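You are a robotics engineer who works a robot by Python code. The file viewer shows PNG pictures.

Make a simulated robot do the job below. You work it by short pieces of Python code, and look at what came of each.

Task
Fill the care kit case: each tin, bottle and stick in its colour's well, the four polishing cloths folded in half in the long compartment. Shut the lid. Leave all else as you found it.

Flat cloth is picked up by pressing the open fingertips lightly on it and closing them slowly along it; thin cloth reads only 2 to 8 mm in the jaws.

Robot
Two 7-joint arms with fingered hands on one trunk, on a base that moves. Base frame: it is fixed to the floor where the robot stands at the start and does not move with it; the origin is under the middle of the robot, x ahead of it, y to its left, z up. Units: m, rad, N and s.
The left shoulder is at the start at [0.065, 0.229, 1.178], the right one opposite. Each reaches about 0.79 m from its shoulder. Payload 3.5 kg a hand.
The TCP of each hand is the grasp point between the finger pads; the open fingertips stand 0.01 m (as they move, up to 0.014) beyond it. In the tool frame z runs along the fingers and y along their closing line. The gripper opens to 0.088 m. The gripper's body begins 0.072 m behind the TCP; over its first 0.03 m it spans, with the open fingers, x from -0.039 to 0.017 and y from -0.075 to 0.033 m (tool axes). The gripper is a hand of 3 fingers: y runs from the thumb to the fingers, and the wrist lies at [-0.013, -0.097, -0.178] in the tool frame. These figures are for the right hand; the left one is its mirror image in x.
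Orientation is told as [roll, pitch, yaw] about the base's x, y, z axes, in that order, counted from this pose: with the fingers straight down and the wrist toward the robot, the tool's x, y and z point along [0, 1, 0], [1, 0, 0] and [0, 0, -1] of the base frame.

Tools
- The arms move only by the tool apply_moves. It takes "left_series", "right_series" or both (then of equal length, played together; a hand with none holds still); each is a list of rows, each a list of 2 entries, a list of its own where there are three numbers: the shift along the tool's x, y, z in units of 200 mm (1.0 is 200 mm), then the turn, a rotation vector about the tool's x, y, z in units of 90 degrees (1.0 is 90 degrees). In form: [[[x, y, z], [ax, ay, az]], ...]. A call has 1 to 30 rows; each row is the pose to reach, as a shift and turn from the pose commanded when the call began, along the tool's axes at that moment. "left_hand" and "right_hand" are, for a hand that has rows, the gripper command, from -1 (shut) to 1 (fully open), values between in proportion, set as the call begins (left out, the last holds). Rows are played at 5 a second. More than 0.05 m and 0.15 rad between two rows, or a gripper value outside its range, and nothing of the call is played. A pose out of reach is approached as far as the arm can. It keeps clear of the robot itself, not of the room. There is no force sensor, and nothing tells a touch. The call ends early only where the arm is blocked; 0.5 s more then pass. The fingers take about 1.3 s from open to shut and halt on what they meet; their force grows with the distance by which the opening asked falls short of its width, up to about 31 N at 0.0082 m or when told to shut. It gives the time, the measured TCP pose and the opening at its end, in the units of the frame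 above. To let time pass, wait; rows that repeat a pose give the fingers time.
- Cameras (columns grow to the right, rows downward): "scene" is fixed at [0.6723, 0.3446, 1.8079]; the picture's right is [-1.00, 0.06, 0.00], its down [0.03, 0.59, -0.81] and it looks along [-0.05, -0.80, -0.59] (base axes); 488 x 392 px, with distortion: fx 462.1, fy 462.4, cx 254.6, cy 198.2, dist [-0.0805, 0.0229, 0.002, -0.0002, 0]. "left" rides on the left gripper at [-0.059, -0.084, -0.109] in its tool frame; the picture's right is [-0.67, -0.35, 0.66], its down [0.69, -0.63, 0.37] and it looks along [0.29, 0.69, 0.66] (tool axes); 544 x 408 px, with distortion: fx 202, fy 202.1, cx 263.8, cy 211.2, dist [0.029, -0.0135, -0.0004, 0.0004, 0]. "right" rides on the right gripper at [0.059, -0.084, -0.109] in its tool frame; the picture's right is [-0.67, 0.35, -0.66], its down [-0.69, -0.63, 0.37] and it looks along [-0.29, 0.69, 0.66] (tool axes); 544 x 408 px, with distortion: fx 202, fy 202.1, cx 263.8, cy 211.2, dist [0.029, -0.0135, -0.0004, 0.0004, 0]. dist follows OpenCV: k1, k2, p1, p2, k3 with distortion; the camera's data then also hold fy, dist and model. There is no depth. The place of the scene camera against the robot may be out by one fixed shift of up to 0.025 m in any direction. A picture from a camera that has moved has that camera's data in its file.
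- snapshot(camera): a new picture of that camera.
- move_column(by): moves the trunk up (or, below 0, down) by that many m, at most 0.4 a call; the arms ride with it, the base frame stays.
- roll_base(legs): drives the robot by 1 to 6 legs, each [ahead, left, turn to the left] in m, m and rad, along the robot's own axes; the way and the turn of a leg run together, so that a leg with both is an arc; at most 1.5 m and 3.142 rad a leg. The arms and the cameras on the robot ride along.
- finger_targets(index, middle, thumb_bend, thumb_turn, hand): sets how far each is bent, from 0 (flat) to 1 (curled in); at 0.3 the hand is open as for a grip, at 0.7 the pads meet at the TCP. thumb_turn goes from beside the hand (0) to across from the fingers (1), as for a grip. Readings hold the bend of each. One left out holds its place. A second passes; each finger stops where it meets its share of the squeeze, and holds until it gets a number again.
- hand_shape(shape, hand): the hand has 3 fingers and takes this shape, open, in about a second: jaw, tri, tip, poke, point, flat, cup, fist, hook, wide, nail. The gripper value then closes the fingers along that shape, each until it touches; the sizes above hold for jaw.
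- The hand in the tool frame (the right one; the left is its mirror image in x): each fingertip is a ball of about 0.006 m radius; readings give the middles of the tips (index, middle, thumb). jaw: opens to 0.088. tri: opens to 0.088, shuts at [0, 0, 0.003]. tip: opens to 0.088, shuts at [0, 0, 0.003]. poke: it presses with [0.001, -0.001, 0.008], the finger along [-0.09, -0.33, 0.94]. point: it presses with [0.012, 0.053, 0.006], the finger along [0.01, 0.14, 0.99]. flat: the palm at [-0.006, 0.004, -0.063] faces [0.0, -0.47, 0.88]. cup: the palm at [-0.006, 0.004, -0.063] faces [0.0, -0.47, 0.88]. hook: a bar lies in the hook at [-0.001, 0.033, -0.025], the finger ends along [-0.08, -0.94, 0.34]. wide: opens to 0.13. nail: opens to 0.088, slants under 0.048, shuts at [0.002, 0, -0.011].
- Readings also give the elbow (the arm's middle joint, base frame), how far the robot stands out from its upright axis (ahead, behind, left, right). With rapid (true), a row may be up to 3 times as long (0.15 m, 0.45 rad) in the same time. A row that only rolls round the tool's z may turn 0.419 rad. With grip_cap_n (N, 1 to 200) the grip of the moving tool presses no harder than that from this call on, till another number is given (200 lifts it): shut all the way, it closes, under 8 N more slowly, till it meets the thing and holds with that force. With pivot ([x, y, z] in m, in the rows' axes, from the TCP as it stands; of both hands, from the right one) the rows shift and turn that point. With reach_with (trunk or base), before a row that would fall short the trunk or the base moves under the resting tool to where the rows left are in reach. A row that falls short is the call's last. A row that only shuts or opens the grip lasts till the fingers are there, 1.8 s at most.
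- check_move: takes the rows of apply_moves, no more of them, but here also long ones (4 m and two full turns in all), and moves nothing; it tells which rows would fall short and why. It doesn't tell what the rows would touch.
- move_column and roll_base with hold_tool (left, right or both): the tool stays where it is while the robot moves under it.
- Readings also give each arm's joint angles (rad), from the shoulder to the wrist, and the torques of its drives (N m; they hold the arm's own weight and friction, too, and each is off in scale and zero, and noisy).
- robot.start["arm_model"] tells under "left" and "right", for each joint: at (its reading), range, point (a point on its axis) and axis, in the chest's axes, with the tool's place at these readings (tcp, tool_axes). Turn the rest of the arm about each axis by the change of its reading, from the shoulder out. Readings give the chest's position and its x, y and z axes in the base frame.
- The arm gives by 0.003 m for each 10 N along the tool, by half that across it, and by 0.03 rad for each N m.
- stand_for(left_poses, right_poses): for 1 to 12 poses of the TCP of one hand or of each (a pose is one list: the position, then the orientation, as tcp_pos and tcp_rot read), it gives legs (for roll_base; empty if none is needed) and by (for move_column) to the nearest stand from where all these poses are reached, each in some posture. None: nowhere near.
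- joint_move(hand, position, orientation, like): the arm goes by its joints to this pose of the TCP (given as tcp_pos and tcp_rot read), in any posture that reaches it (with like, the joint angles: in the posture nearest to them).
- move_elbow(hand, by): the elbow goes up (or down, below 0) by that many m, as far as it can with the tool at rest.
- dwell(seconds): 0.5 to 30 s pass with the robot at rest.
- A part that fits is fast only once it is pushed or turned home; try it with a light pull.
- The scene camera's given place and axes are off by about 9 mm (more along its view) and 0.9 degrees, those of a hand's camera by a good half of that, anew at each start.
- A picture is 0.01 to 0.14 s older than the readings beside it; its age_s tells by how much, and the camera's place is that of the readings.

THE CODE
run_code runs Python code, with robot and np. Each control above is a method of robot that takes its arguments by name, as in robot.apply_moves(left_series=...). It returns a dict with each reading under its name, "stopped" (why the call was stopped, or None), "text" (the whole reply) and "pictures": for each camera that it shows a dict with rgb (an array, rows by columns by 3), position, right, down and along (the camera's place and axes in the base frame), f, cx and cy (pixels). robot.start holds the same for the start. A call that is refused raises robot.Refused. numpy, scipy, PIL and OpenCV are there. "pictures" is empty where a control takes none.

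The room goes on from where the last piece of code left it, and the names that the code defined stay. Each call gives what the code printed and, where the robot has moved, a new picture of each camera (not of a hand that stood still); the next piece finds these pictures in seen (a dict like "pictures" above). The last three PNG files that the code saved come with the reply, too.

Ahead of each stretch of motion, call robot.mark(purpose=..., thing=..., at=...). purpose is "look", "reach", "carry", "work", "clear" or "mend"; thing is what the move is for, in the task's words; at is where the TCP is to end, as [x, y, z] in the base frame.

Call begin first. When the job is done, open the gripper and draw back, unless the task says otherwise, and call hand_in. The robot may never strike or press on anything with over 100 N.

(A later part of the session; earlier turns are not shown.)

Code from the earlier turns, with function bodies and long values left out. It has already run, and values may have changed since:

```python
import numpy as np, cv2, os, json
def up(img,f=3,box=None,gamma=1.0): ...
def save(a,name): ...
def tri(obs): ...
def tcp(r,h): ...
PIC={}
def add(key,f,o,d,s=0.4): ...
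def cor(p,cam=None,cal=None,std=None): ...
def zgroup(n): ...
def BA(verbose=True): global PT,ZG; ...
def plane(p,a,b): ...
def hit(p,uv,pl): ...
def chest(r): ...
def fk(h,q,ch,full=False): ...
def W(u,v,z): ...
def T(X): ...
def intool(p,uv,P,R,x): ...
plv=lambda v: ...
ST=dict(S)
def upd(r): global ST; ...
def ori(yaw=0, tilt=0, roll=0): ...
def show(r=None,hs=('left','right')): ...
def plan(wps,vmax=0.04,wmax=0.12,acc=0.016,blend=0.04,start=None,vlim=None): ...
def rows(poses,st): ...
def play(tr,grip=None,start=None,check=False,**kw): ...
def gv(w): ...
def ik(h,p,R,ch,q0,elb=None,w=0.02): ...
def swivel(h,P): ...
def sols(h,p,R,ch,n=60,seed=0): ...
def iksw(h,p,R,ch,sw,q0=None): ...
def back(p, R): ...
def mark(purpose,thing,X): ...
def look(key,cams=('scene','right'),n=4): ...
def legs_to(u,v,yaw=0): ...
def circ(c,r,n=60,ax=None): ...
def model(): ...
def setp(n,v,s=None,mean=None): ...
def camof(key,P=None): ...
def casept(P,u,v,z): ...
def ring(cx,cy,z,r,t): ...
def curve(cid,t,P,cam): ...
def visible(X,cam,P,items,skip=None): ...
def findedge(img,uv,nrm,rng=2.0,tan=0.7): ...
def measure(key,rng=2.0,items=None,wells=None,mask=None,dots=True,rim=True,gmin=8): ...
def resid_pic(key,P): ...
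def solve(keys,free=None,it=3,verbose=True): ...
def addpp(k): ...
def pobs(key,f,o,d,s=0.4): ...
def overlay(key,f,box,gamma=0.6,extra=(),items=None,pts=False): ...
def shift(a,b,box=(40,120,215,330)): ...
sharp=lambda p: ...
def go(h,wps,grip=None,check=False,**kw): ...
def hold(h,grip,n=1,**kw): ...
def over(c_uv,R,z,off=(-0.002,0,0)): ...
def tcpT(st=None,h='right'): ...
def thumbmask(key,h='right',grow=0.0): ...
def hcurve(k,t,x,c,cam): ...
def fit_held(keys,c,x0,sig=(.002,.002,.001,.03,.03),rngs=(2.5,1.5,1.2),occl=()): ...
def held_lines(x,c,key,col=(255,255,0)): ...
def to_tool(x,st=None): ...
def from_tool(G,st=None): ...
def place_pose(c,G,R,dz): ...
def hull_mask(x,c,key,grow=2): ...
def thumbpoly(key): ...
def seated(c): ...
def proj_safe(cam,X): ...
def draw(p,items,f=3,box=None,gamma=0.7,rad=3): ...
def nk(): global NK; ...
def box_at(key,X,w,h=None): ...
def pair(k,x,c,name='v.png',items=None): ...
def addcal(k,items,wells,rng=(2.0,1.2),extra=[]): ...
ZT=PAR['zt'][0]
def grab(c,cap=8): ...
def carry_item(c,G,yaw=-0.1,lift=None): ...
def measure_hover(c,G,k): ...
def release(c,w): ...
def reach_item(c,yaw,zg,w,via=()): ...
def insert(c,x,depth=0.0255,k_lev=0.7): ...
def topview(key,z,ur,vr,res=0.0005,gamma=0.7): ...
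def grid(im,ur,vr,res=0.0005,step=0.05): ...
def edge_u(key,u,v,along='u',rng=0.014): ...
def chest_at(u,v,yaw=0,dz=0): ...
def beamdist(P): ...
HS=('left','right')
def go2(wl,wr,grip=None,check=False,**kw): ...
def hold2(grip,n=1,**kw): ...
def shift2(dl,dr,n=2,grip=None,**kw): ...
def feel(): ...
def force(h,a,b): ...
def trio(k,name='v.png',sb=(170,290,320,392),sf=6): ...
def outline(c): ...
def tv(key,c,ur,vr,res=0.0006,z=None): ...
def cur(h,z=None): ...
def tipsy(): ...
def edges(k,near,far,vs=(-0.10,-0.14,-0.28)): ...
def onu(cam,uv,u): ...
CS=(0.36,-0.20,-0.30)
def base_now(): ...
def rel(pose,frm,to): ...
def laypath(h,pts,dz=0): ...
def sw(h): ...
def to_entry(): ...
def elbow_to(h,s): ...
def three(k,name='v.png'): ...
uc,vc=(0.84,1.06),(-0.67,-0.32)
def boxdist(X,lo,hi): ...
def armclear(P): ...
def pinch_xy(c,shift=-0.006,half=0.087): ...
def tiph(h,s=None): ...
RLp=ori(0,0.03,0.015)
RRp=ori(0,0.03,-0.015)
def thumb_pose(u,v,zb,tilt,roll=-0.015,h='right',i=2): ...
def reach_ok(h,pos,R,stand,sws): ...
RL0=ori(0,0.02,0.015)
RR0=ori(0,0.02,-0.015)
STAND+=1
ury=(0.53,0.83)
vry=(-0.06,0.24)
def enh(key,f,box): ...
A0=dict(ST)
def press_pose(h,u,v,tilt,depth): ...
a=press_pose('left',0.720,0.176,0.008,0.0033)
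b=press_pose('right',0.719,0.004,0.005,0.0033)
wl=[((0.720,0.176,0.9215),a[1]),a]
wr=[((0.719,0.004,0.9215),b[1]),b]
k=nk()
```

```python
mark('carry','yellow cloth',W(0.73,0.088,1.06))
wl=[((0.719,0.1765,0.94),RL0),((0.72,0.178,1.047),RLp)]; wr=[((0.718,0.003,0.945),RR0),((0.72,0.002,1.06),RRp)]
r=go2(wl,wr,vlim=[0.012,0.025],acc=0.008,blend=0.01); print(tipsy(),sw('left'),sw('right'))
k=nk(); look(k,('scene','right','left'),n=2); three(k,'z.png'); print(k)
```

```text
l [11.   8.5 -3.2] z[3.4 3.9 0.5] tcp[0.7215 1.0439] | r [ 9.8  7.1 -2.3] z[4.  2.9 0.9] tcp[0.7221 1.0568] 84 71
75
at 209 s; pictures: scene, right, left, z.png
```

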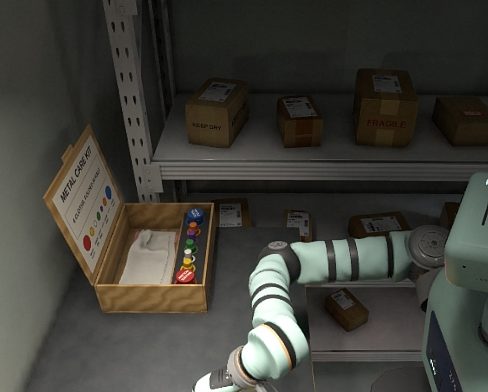

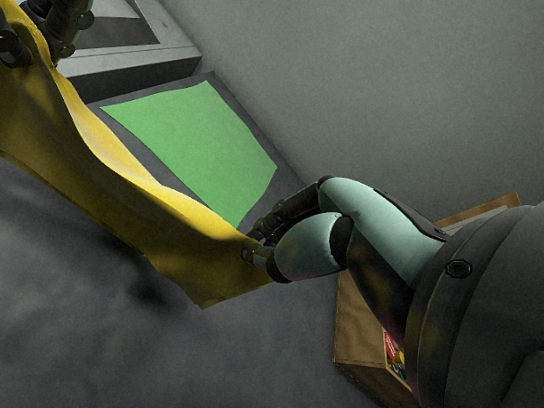

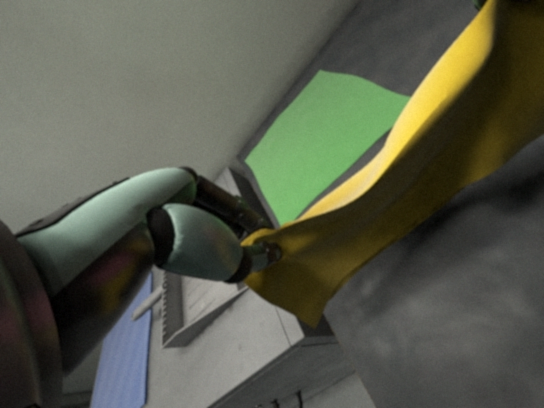

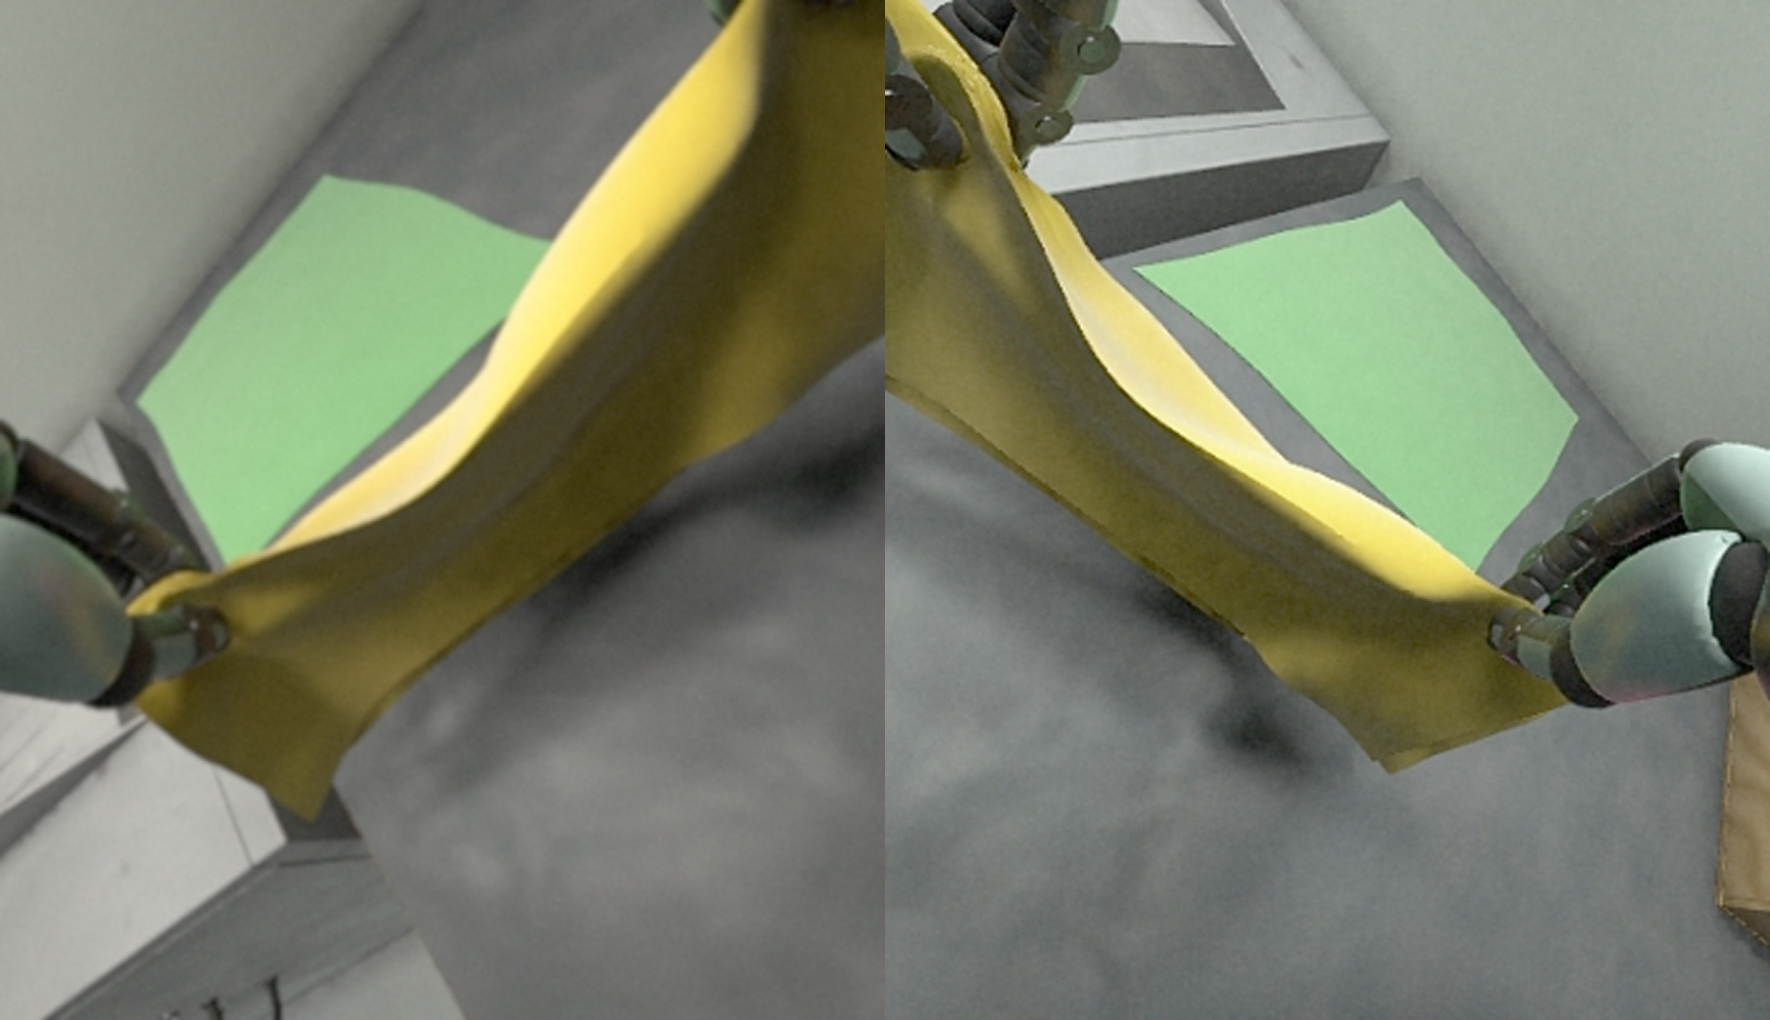

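```python
VL,VR=-0.413,-0.590
mark('carry','yellow cloth',W(0.905,-0.50,1.15))
B=base_now(); ENT=[(0.912,1.155,0.05)]
el=rel(laypath('left',ENT,-0.012)[0],CS,B); er=rel(laypath('right',ENT,0)[0],CS,B); print(el[0],er[0])
kw=dict(vmax=0.028,acc=0.007,wmax=0.1)
r=go2([el],[er],check=True,**kw); assert 'every row' in r['text']
r=go2([el],[er],**kw); print(tipsy(),'swivel',sw('left'),sw('right'))
if sw('right')>26: elbow_to('right',22)
k=nk(); look(k,('scene','right','left'),n=2); three(k,'z.png'); print(k,legs_to(*CS))
```

```text
[ 0.8214 -0.083   1.143 ] [ 0.8736 -0.2521  1.155 ]
16 rows; every row is in reach
l [11.   8.5 -3.2] z[3.4 3.9 0.5] tcp[0.8207 1.1431] | r [ 9.8  7.1 -2.3] z[4.  2.9 0.9] tcp[0.8724 1.1555] swivel 92 40
by -0.024967246881182348 None swivel 23 [0.562, -0.395, 1.11]
76 [[0.15160258378828587, -0.13711734198649034, -0.2995]]
at 214 s; pictures: scene, right, left, z.png
```

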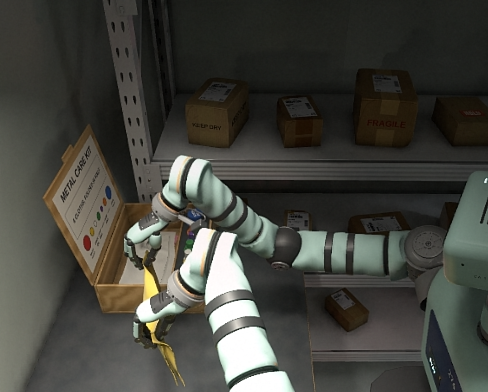

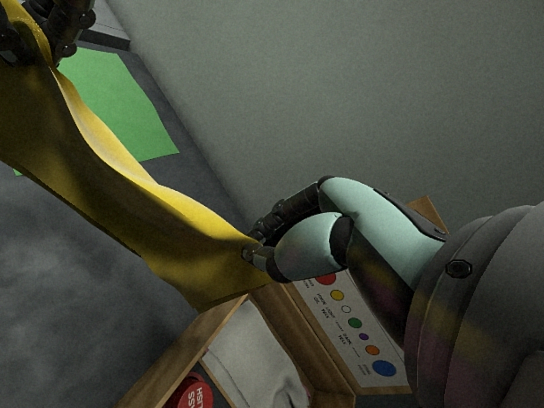

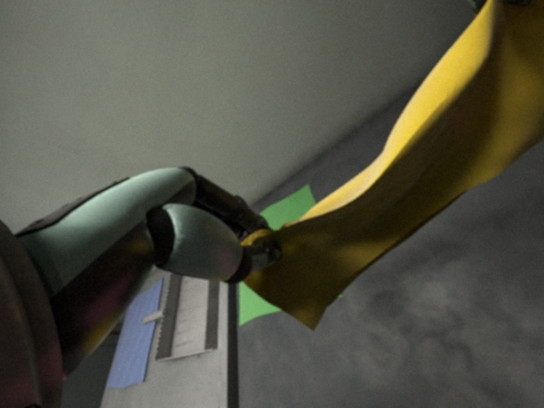

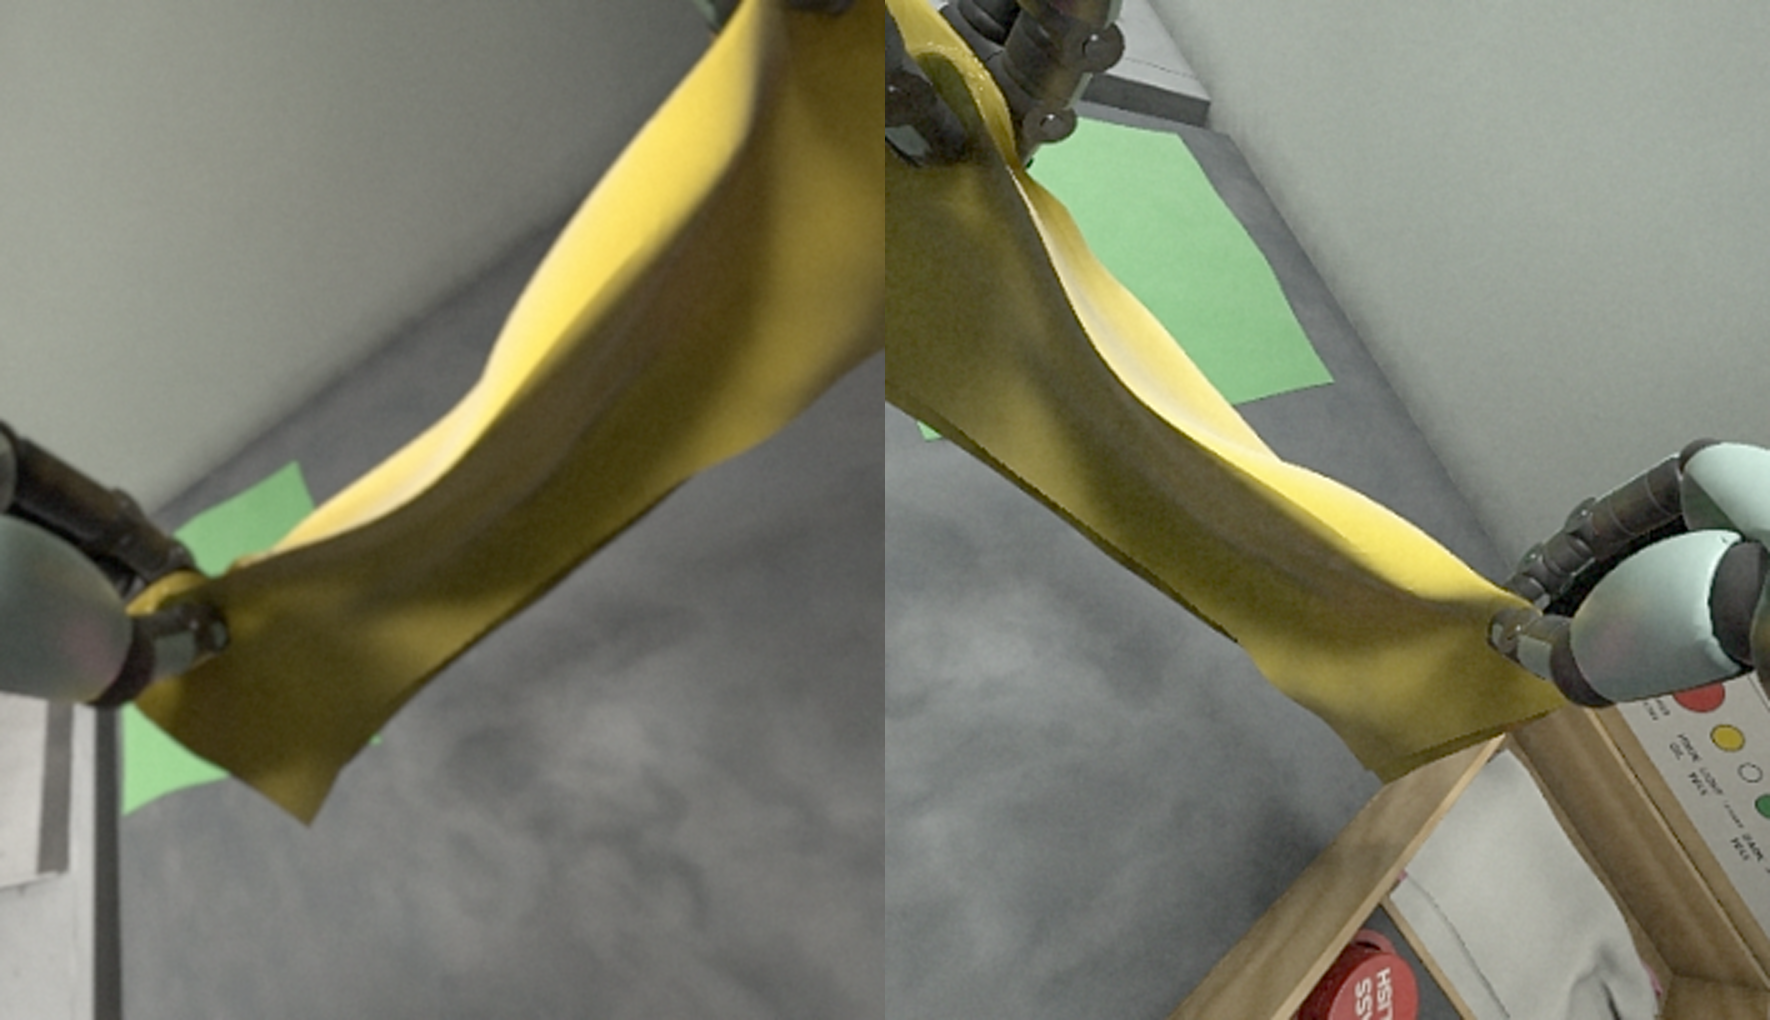

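```python
r=upd(robot.roll_base(legs=legs_to(*CS))); STAND+=1; print(r['stopped'],base_now()); show(); print(tipsy(),beamdist(fk('right',ST['right_joint angles'],chest(ST),True)[2]))
k=nk(); look(k,('scene','right','left'),n=2); three(k,'z.png'); print(k)
save(np.hstack([tv(c+k,None,(0.78,1.07),(-0.68,-0.31),0.0005,0.966) for c in 'lr']),'v1.png')
```

```text
None (np.float64(0.3583745483229147), np.float64(-0.19758062433939944), -0.2995)
left uvz [ 0.9106 -0.4133  1.143 ] rpy [ 0.012  -0.056   0.0015] w 0.0 elbow [ 0.761 -0.124  1.246] q [1.962, 0.361, -1.127, 1.141, 1.777, -2.161, 2.133]
right uvz [ 0.9113 -0.5902  1.1551] rpy [-0.014  -0.054   0.0045] w 0.0 elbow [ 0.615 -0.599  1.111] q [1.388, 0.531, -0.014, 1.326, 1.45, -2.302, 0.89]
t 216.3 base [ 0.3584 -0.1976] -0.2995 chest [ 0.375  -0.2035  1.1476] [0.9187, -0.3674, -0.1447] [0.69, 0.25, 0.3, 0.38]
l [11.   8.5 -3.2] z[3.4 3.9 0.5] tcp[0.9106 1.143 ] | r [ 9.8  6.4 -2.3] z[4.  3.6 0.9] tcp[0.9113 1.1551] 0.10832796687701243
77
at 217 s; pictures: scene, right, left, z.png, v1.png
```

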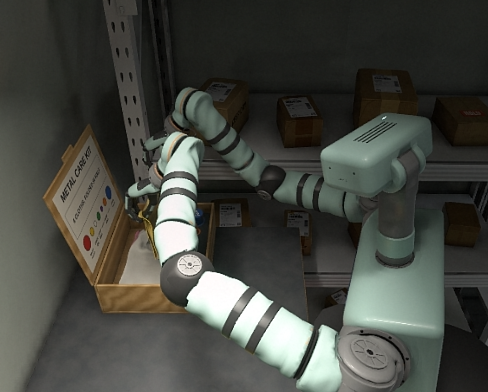

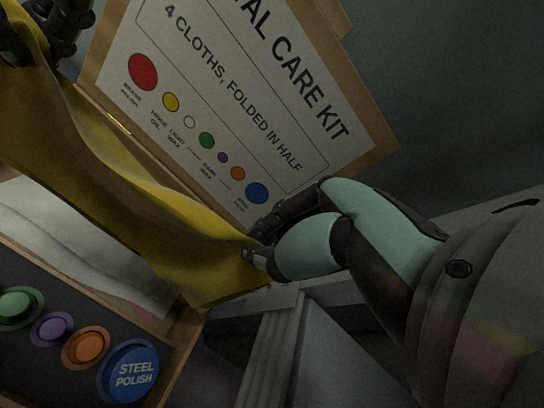

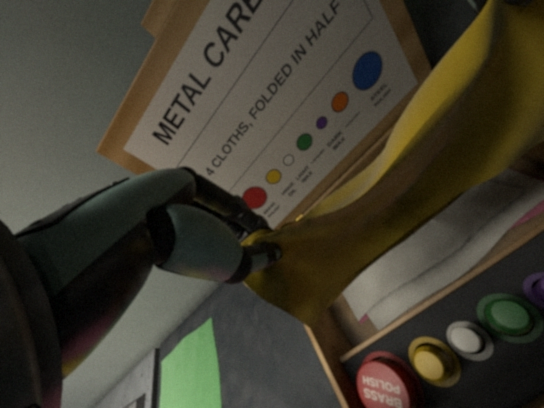

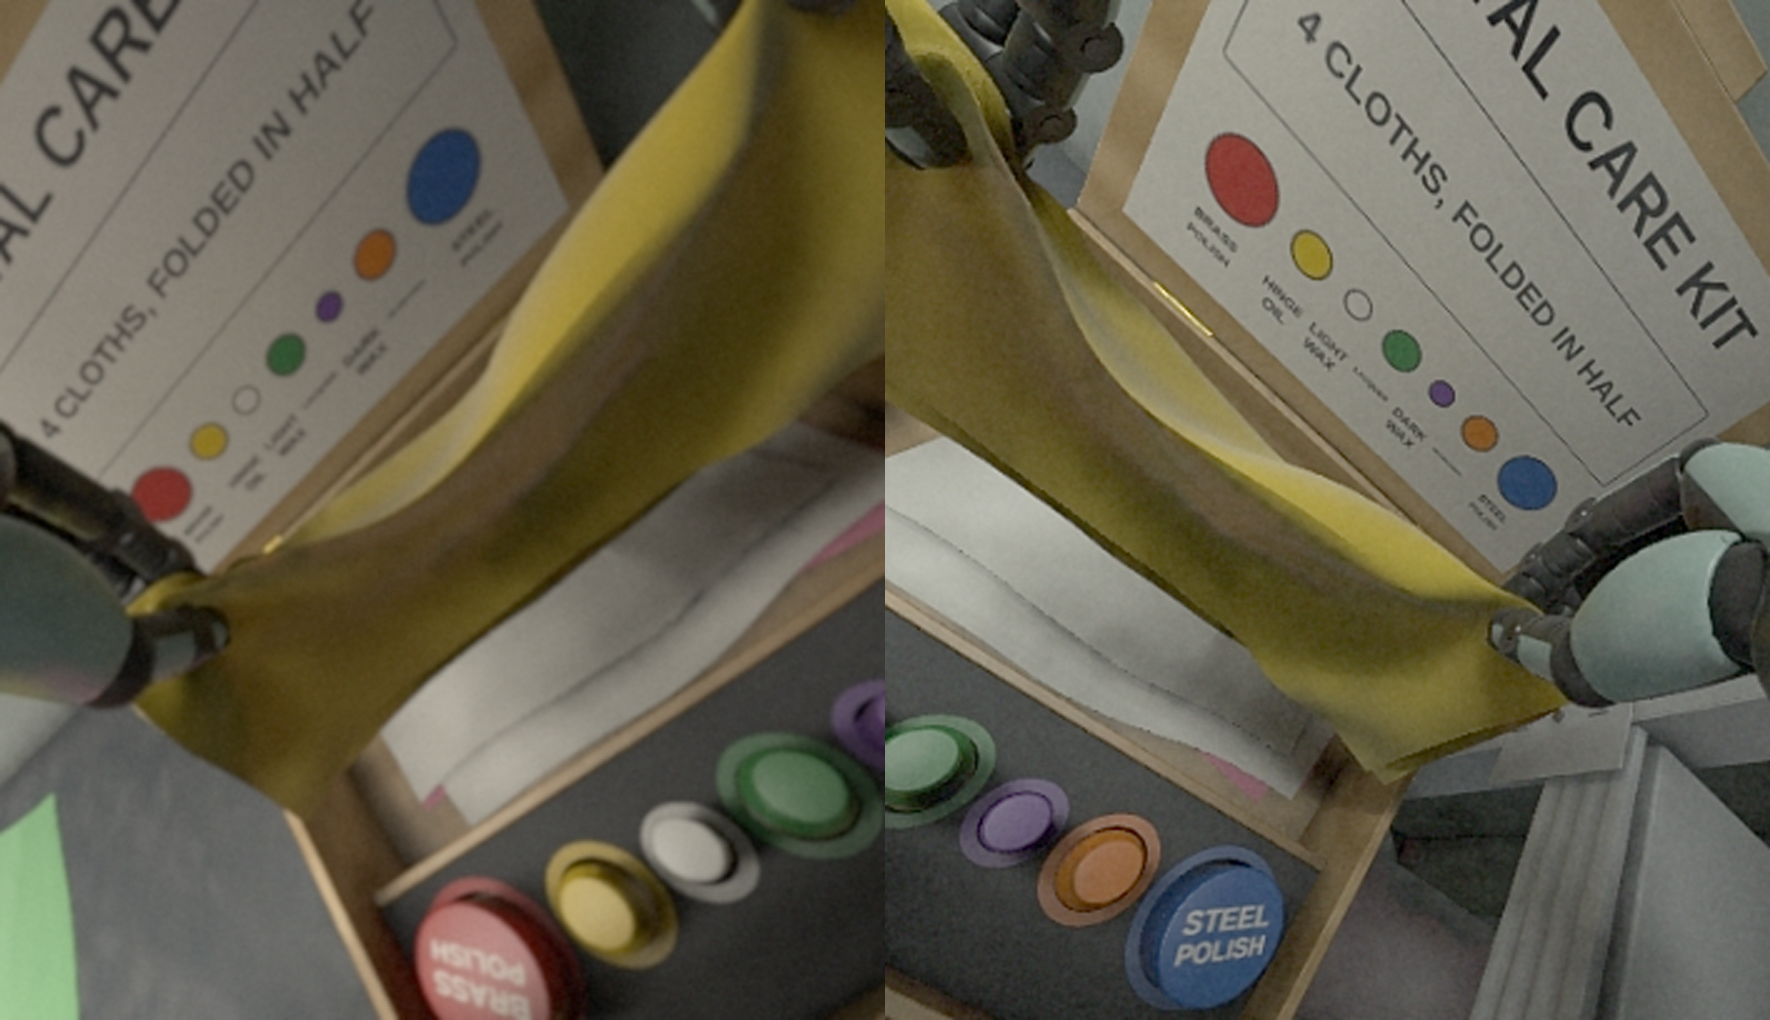

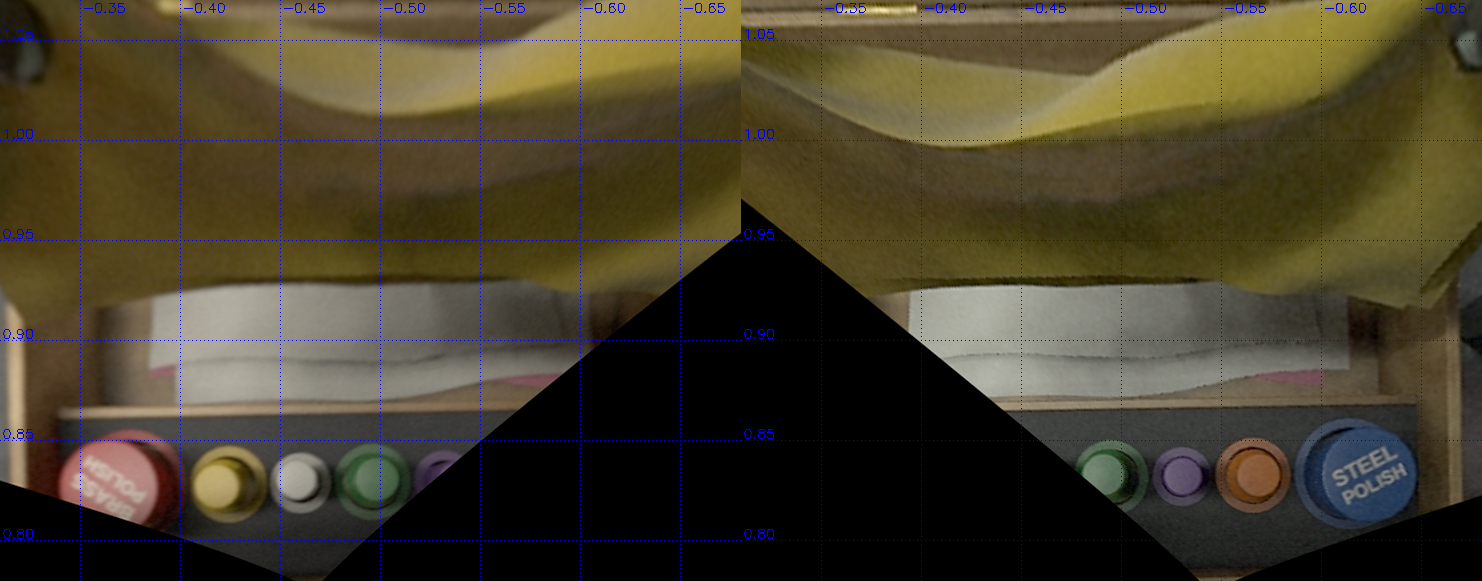

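```python
save(np.hstack([up(PIC['s76']['rgb'],7,(115,245,215,392),0.6),up(PIC['s77']['rgb'],7,(115,165,215,312),0.5)]),'z.png')
X,e=tri([(camof('l76'),np.array((313.5,329.))),(camof('s76'),np.array((184.5,386.)))]); s=PIC['l76']['st']; print(X,e,X-T(tcp(s,'left')[0]))
for key,px,h in(('l77',(313,329),'left'),('r77',(200,312),'right'),('r77',(100,232),'right'),('l77',(430,219),'left')):
    print(key,[np.round(hit(camof(key),np.array(px,float),(np.array([1.,0,0]),u)),3) for u in(0.903,0.911)])
```

```text
[ 0.7797 -0.0505  1.0494] [array([-0.1, -0.2]), array([0.1, 0. ])] [-0.0413  0.0325 -0.0936]
l77 [array([ 0.903, -0.33 ,  0.976]), array([ 0.911, -0.315,  0.949])]
r77 [array([ 0.903, -0.635,  1.012]), array([ 0.911, -0.645,  0.987])]
r77 [array([ 0.903, -0.496,  1.027]), array([ 0.911, -0.493,  1.004])]
l77 [array([ 0.903, -0.511,  1.034]), array([ 0.911, -0.515,  1.013])]
at 217 s; pictures: z.png
```

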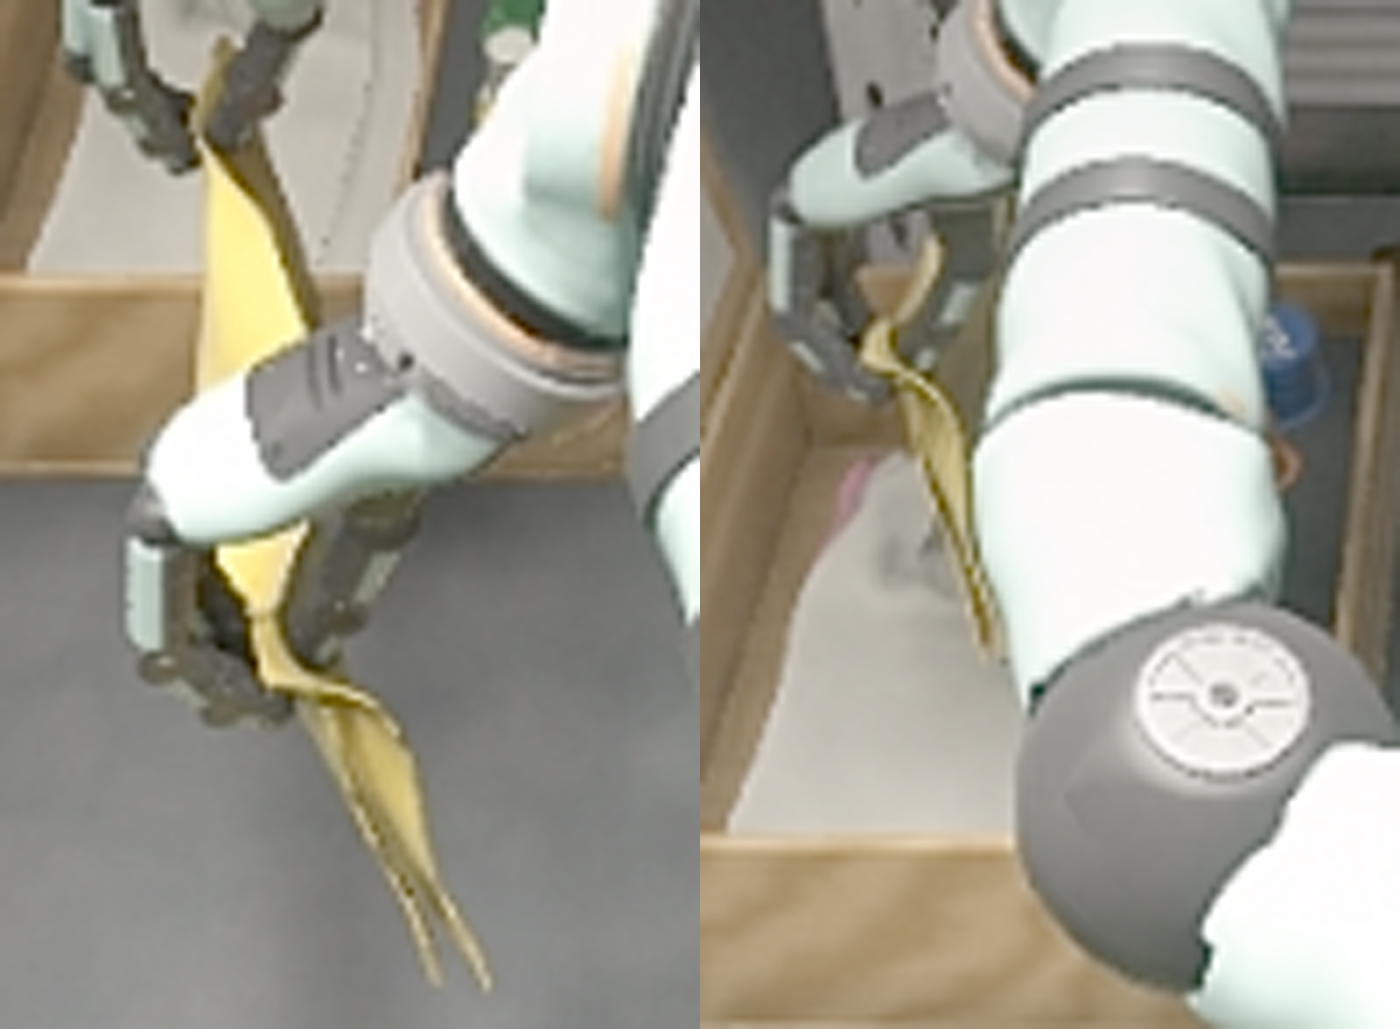

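```python
mark('carry','yellow cloth',W(0.986,-0.50,0.942))
ts=[0.06,0.07,0.08,0.08,0.10,0.13,0.16,0.17]
PR_=[(0.910,1.10),(0.906,1.07),(0.898,1.05),(0.898,1.036),(0.918,1.020),(0.954,0.992),(0.981,0.963),(0.993,0.942)]
PL_=[(0.911,1.088),(0.909,1.058),(0.901,1.038),(0.898,1.024),(0.916,1.009),(0.946,0.984),(0.969,0.959),(0.979,0.941)]
wl=laypath('left',[(*p,t) for p,t in zip(PL_,ts)]); wr=laypath('right',[(*p,t) for p,t in zip(PR_,ts)])
kw=dict(vlim=[0.02,0.016,0.012,0.012,0.014,0.018,0.018,0.012],acc=0.008,blend=0.015)
r=go2(wl,wr,check=True,**kw); assert 'every row' in r['text']
r=go2(wl,wr,**kw); print(tipsy(),sw('left'),sw('right'),beamdist(fk('right',ST['right_joint angles'],chest(ST),True)[2]))
k=nk(); look(k,('scene','right','left'),n=2); three(k,'z.png'); print(k)
save(np.hstack([tv(c+k,None,uc,vc,0.0004,0.918) for c in 'lr']),'v1.png')
```

```text
19 rows; every row is in reach
l [11.   8.5 -3.2] z[3.4 3.9 0.5] tcp[0.9793 0.9412] | r [ 9.8  6.4 -2.3] z[4.  3.6 0.9] tcp[0.9931 0.9421] 90 27 0.10999978117730559
78
at 222 s; pictures: scene, right, left, z.png, v1.png
```

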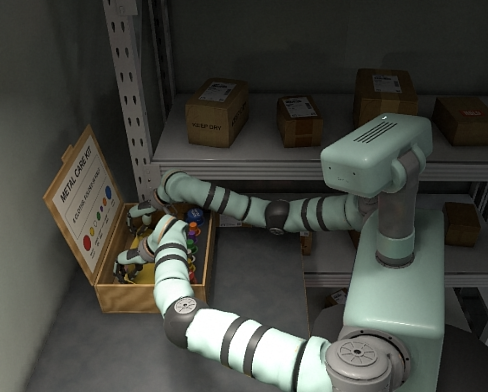

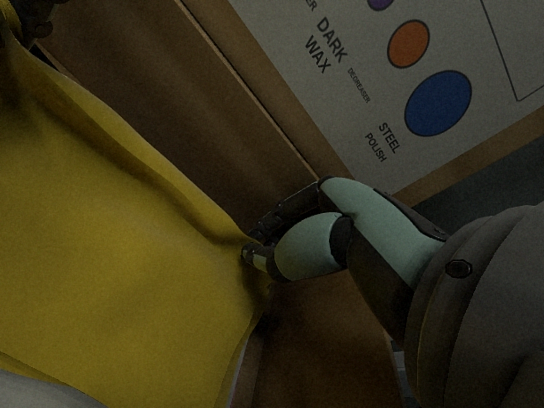

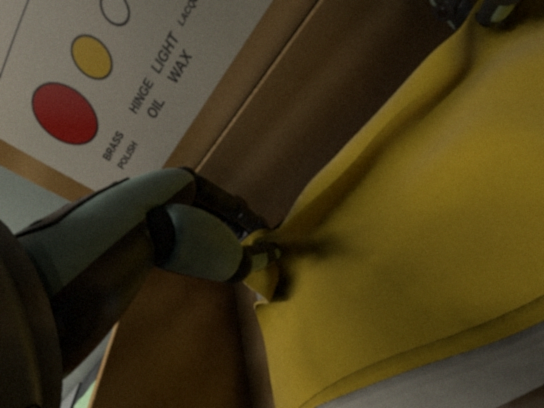

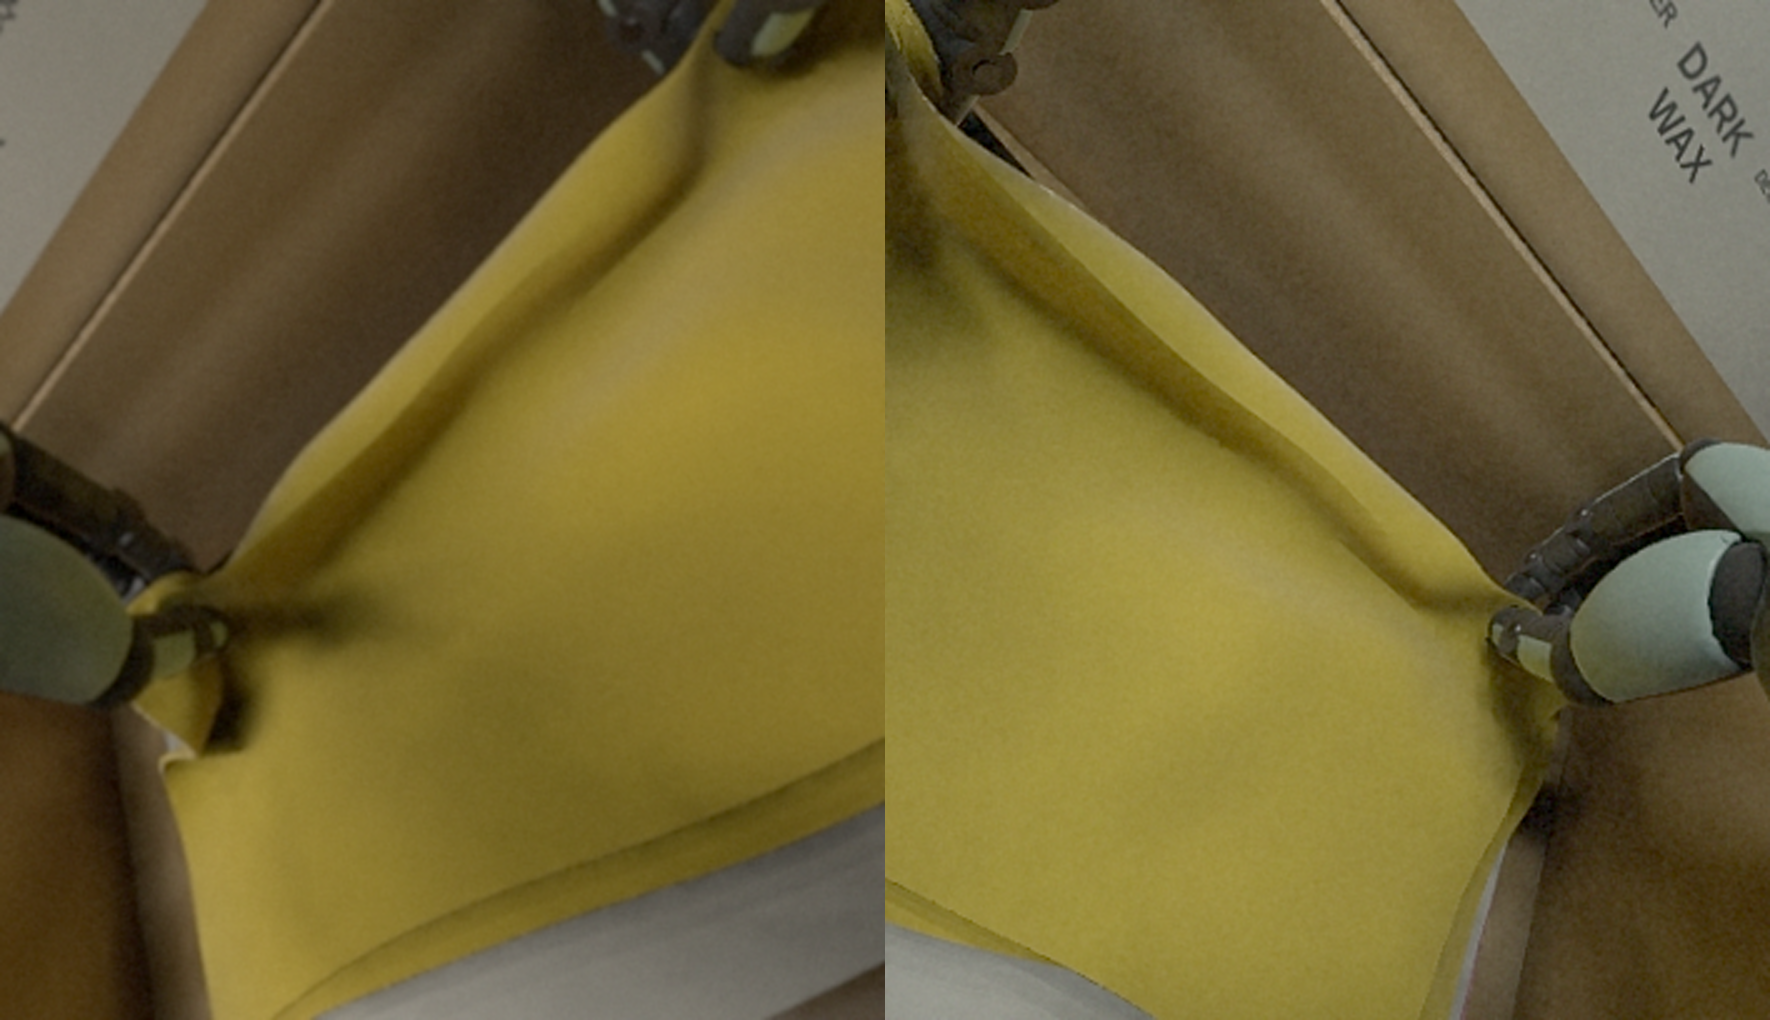

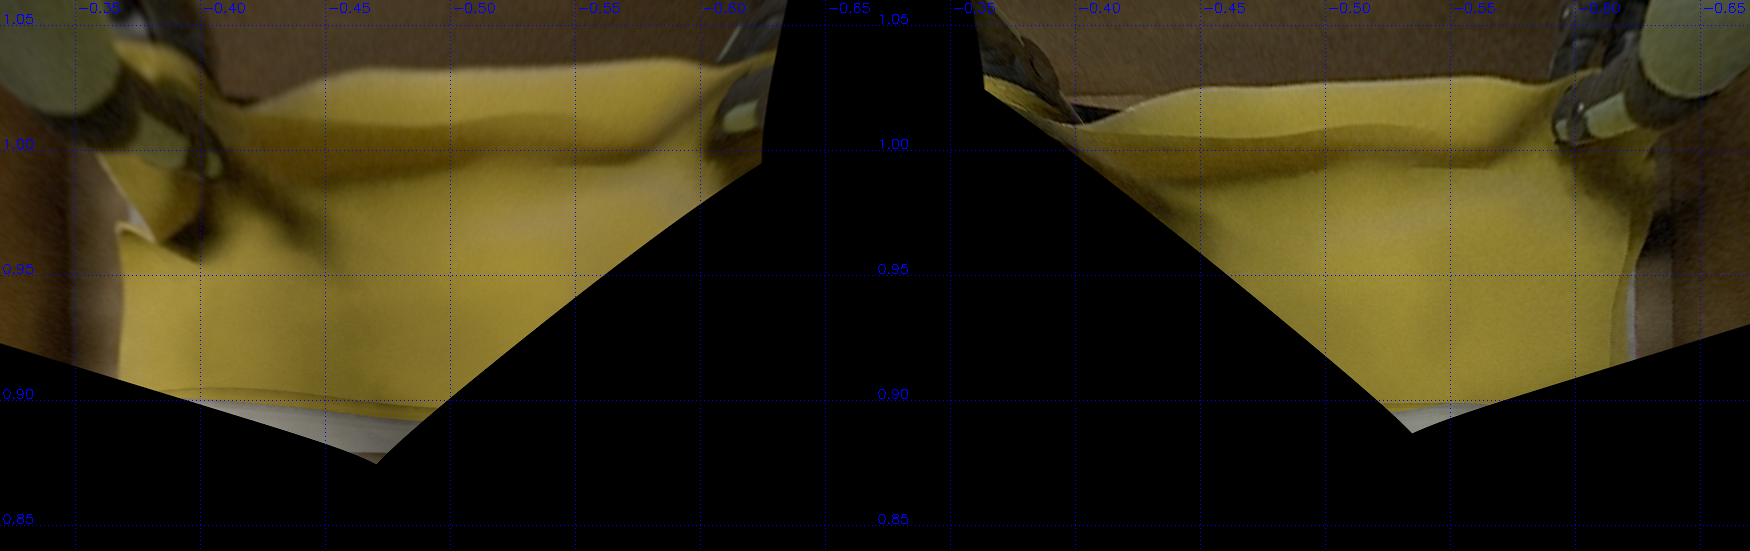

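```python
mark('clear','yellow cloth',W(0.975,-0.50,1.055))
upd(robot.finger_targets(thumb_bend=0.3,hand='right')); upd(robot.finger_targets(thumb_bend=0.3,hand='left'))
wl=[((0.993,VL,0.968),ori(0,0.15,0.015)),((0.975,VL,1.055),ori(0,0.10,0.015))]
wr=[((0.996,VR,0.972),ori(0,0.15,-0.015)),((0.975,VR,1.055),ori(0,0.10,-0.015))]
r=go2(wl,wr,vlim=[0.016,0.03],acc=0.01,blend=0.015); print(tipsy(),sw('right'))
k=nk(); look(k,('scene','right','left'),n=3); print(k)
save(np.hstack([tv(c+k,None,uc,vc,0.0004,0.918) for c in 'lr']),'v1.png')
```

```text
l [  7.    7.1 -49.8] z[3.2 3.9 1.3] tcp[0.9749 1.0554] | r [  5.6   7.7 -49.7] z[2.8 3.3 0.8] tcp[0.9747 1.0551] 25
79
at 226 s; pictures: scene, right, left, v1.png
```

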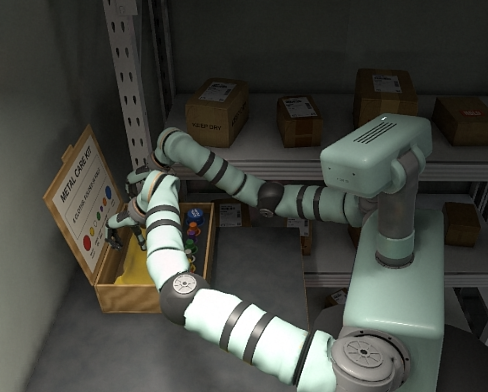

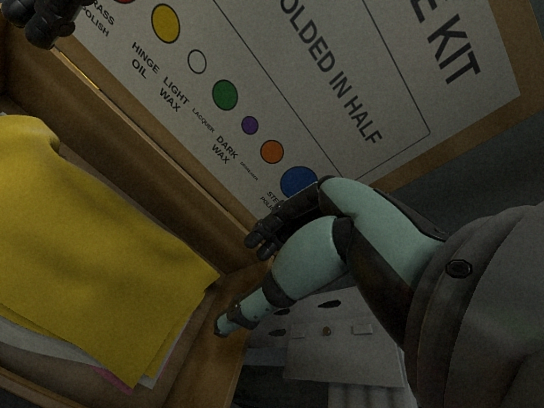

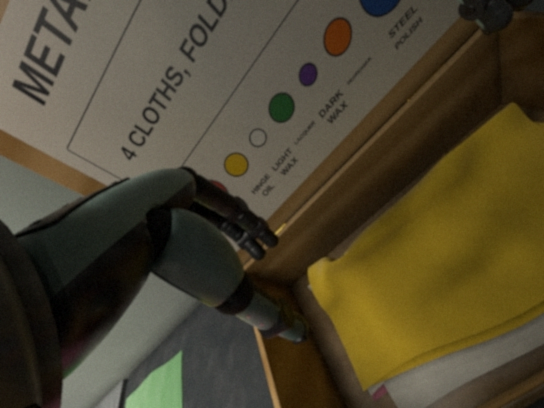

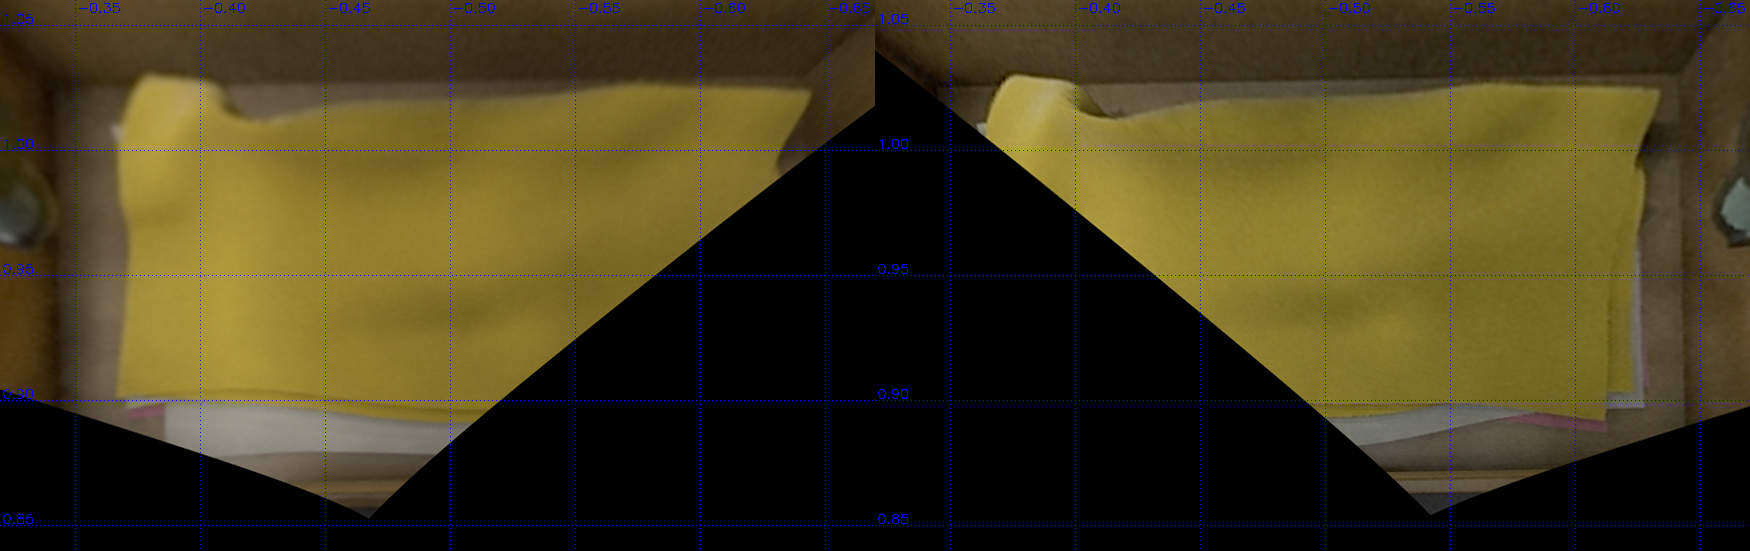

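```python
print(tri([(camof('r75'),np.array((202,57.))),(camof('l75'),np.array((229,167.)))]))
print(tri([(camof('r75'),np.array((202,57.))),(camof('r76'),np.array((130,40.)))]))
save(np.hstack([up(PIC['l76']['rgb'],4,(60,230,300,408),0.9),up(PIC['l75']['rgb'],4,(100,230,340,408),0.9)]),'z.png')
GS=(0.33,0.07,-0.12); B=base_now(); L=legs_to(*GS)[0]; print(L)
def arc_stand(B,L,t):
    th=L[2]*t; a,l=L[0],L[1]
    dx=(a*np.sin(th)+l*(np.cos(th)-1))/L[2]; dy=(a*(1-np.cos(th))+l*np.sin(th))/L[2]
    c,s=np.cos(B[2]),np.sin(B[2]); return (B[0]+c*dx-s*dy,B[1]+s*dx+c*dy,B[2]+th)
for t in np.linspace(0,1,6):
    sd=arc_stand(B,L,t); print(np.round(sd,3),[np.round(rel((tcpT(h=h)[0],np.eye(3)),B,sd)[0],3) for h in HS],np.round(rel((T(ST['left_elbow']),np.eye(3)),B,sd)[0],3))
pl,pr=pinch_xy('green',shift=0.002)
for s_ in(60,90): print('L',reach_ok('left',(*pl,0.9085),RLp,GS,(s_,)))
for s_ in(25,50): print('R',reach_ok('right',(*pr,0.9085),RRp,GS,(s_,)))
```

```text
(array([1.1728, 0.2731, 0.8852]), [array([-0.1,  0.2]), array([-0.2, -0.1])])
(array([1.1507, 0.2651, 0.8991]), [array([ 0.2, -0.8]), array([-0.2,  0.7])])
[-0.08352171986632889, 0.2559599554418974, 0.1795]
[ 0.358 -0.197 -0.3  ] [array([ 0.975, -0.413,  1.055]), array([ 0.975, -0.591,  1.055])] [ 0.769 -0.129  1.192]
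[ 0.357 -0.144 -0.264] [array([ 0.98 , -0.337,  1.055]), array([ 0.987, -0.514,  1.055])] [ 0.764 -0.06   1.192]
[ 0.353 -0.09  -0.228] [array([ 0.983, -0.261,  1.055]), array([ 0.996, -0.438,  1.055])] [0.757 0.008 1.192]
[ 0.347 -0.036 -0.192] [array([ 0.983, -0.185,  1.055]), array([ 1.002, -0.361,  1.055])] [0.748 0.076 1.192]
[ 0.34   0.017 -0.156] [array([ 0.981, -0.109,  1.055]), array([ 1.006, -0.284,  1.055])] [0.736 0.144 1.192]
[ 0.33  0.07 -0.12] [array([ 0.975, -0.032,  1.055]), array([ 1.007, -0.207,  1.055])] [0.722 0.211 1.192]
L (np.float64(1.05), 60, array([ 1.1 ,  0.65, -0.7 ,  1.4 ,  1.04, -1.62,  1.34]), array([0.69, 0.38, 1.03]))
L (np.float64(1.1), 90, array([ 1.38,  0.84, -1.24,  1.41,  1.23, -1.33,  1.51]), array([0.71, 0.4 , 1.12]))
R (np.float64(0.42), 25, array([ 1.22,  0.01, -0.33,  0.96,  0.57, -1.55,  0.96]), array([ 0.64, -0.14,  1.02]))
R (np.float64(0.59), 50, array([ 1.32,  0.19, -0.7 ,  0.96,  0.87, -1.47,  1.14]), array([ 0.65, -0.17,  1.05]))
at 226 s; pictures: z.png
```

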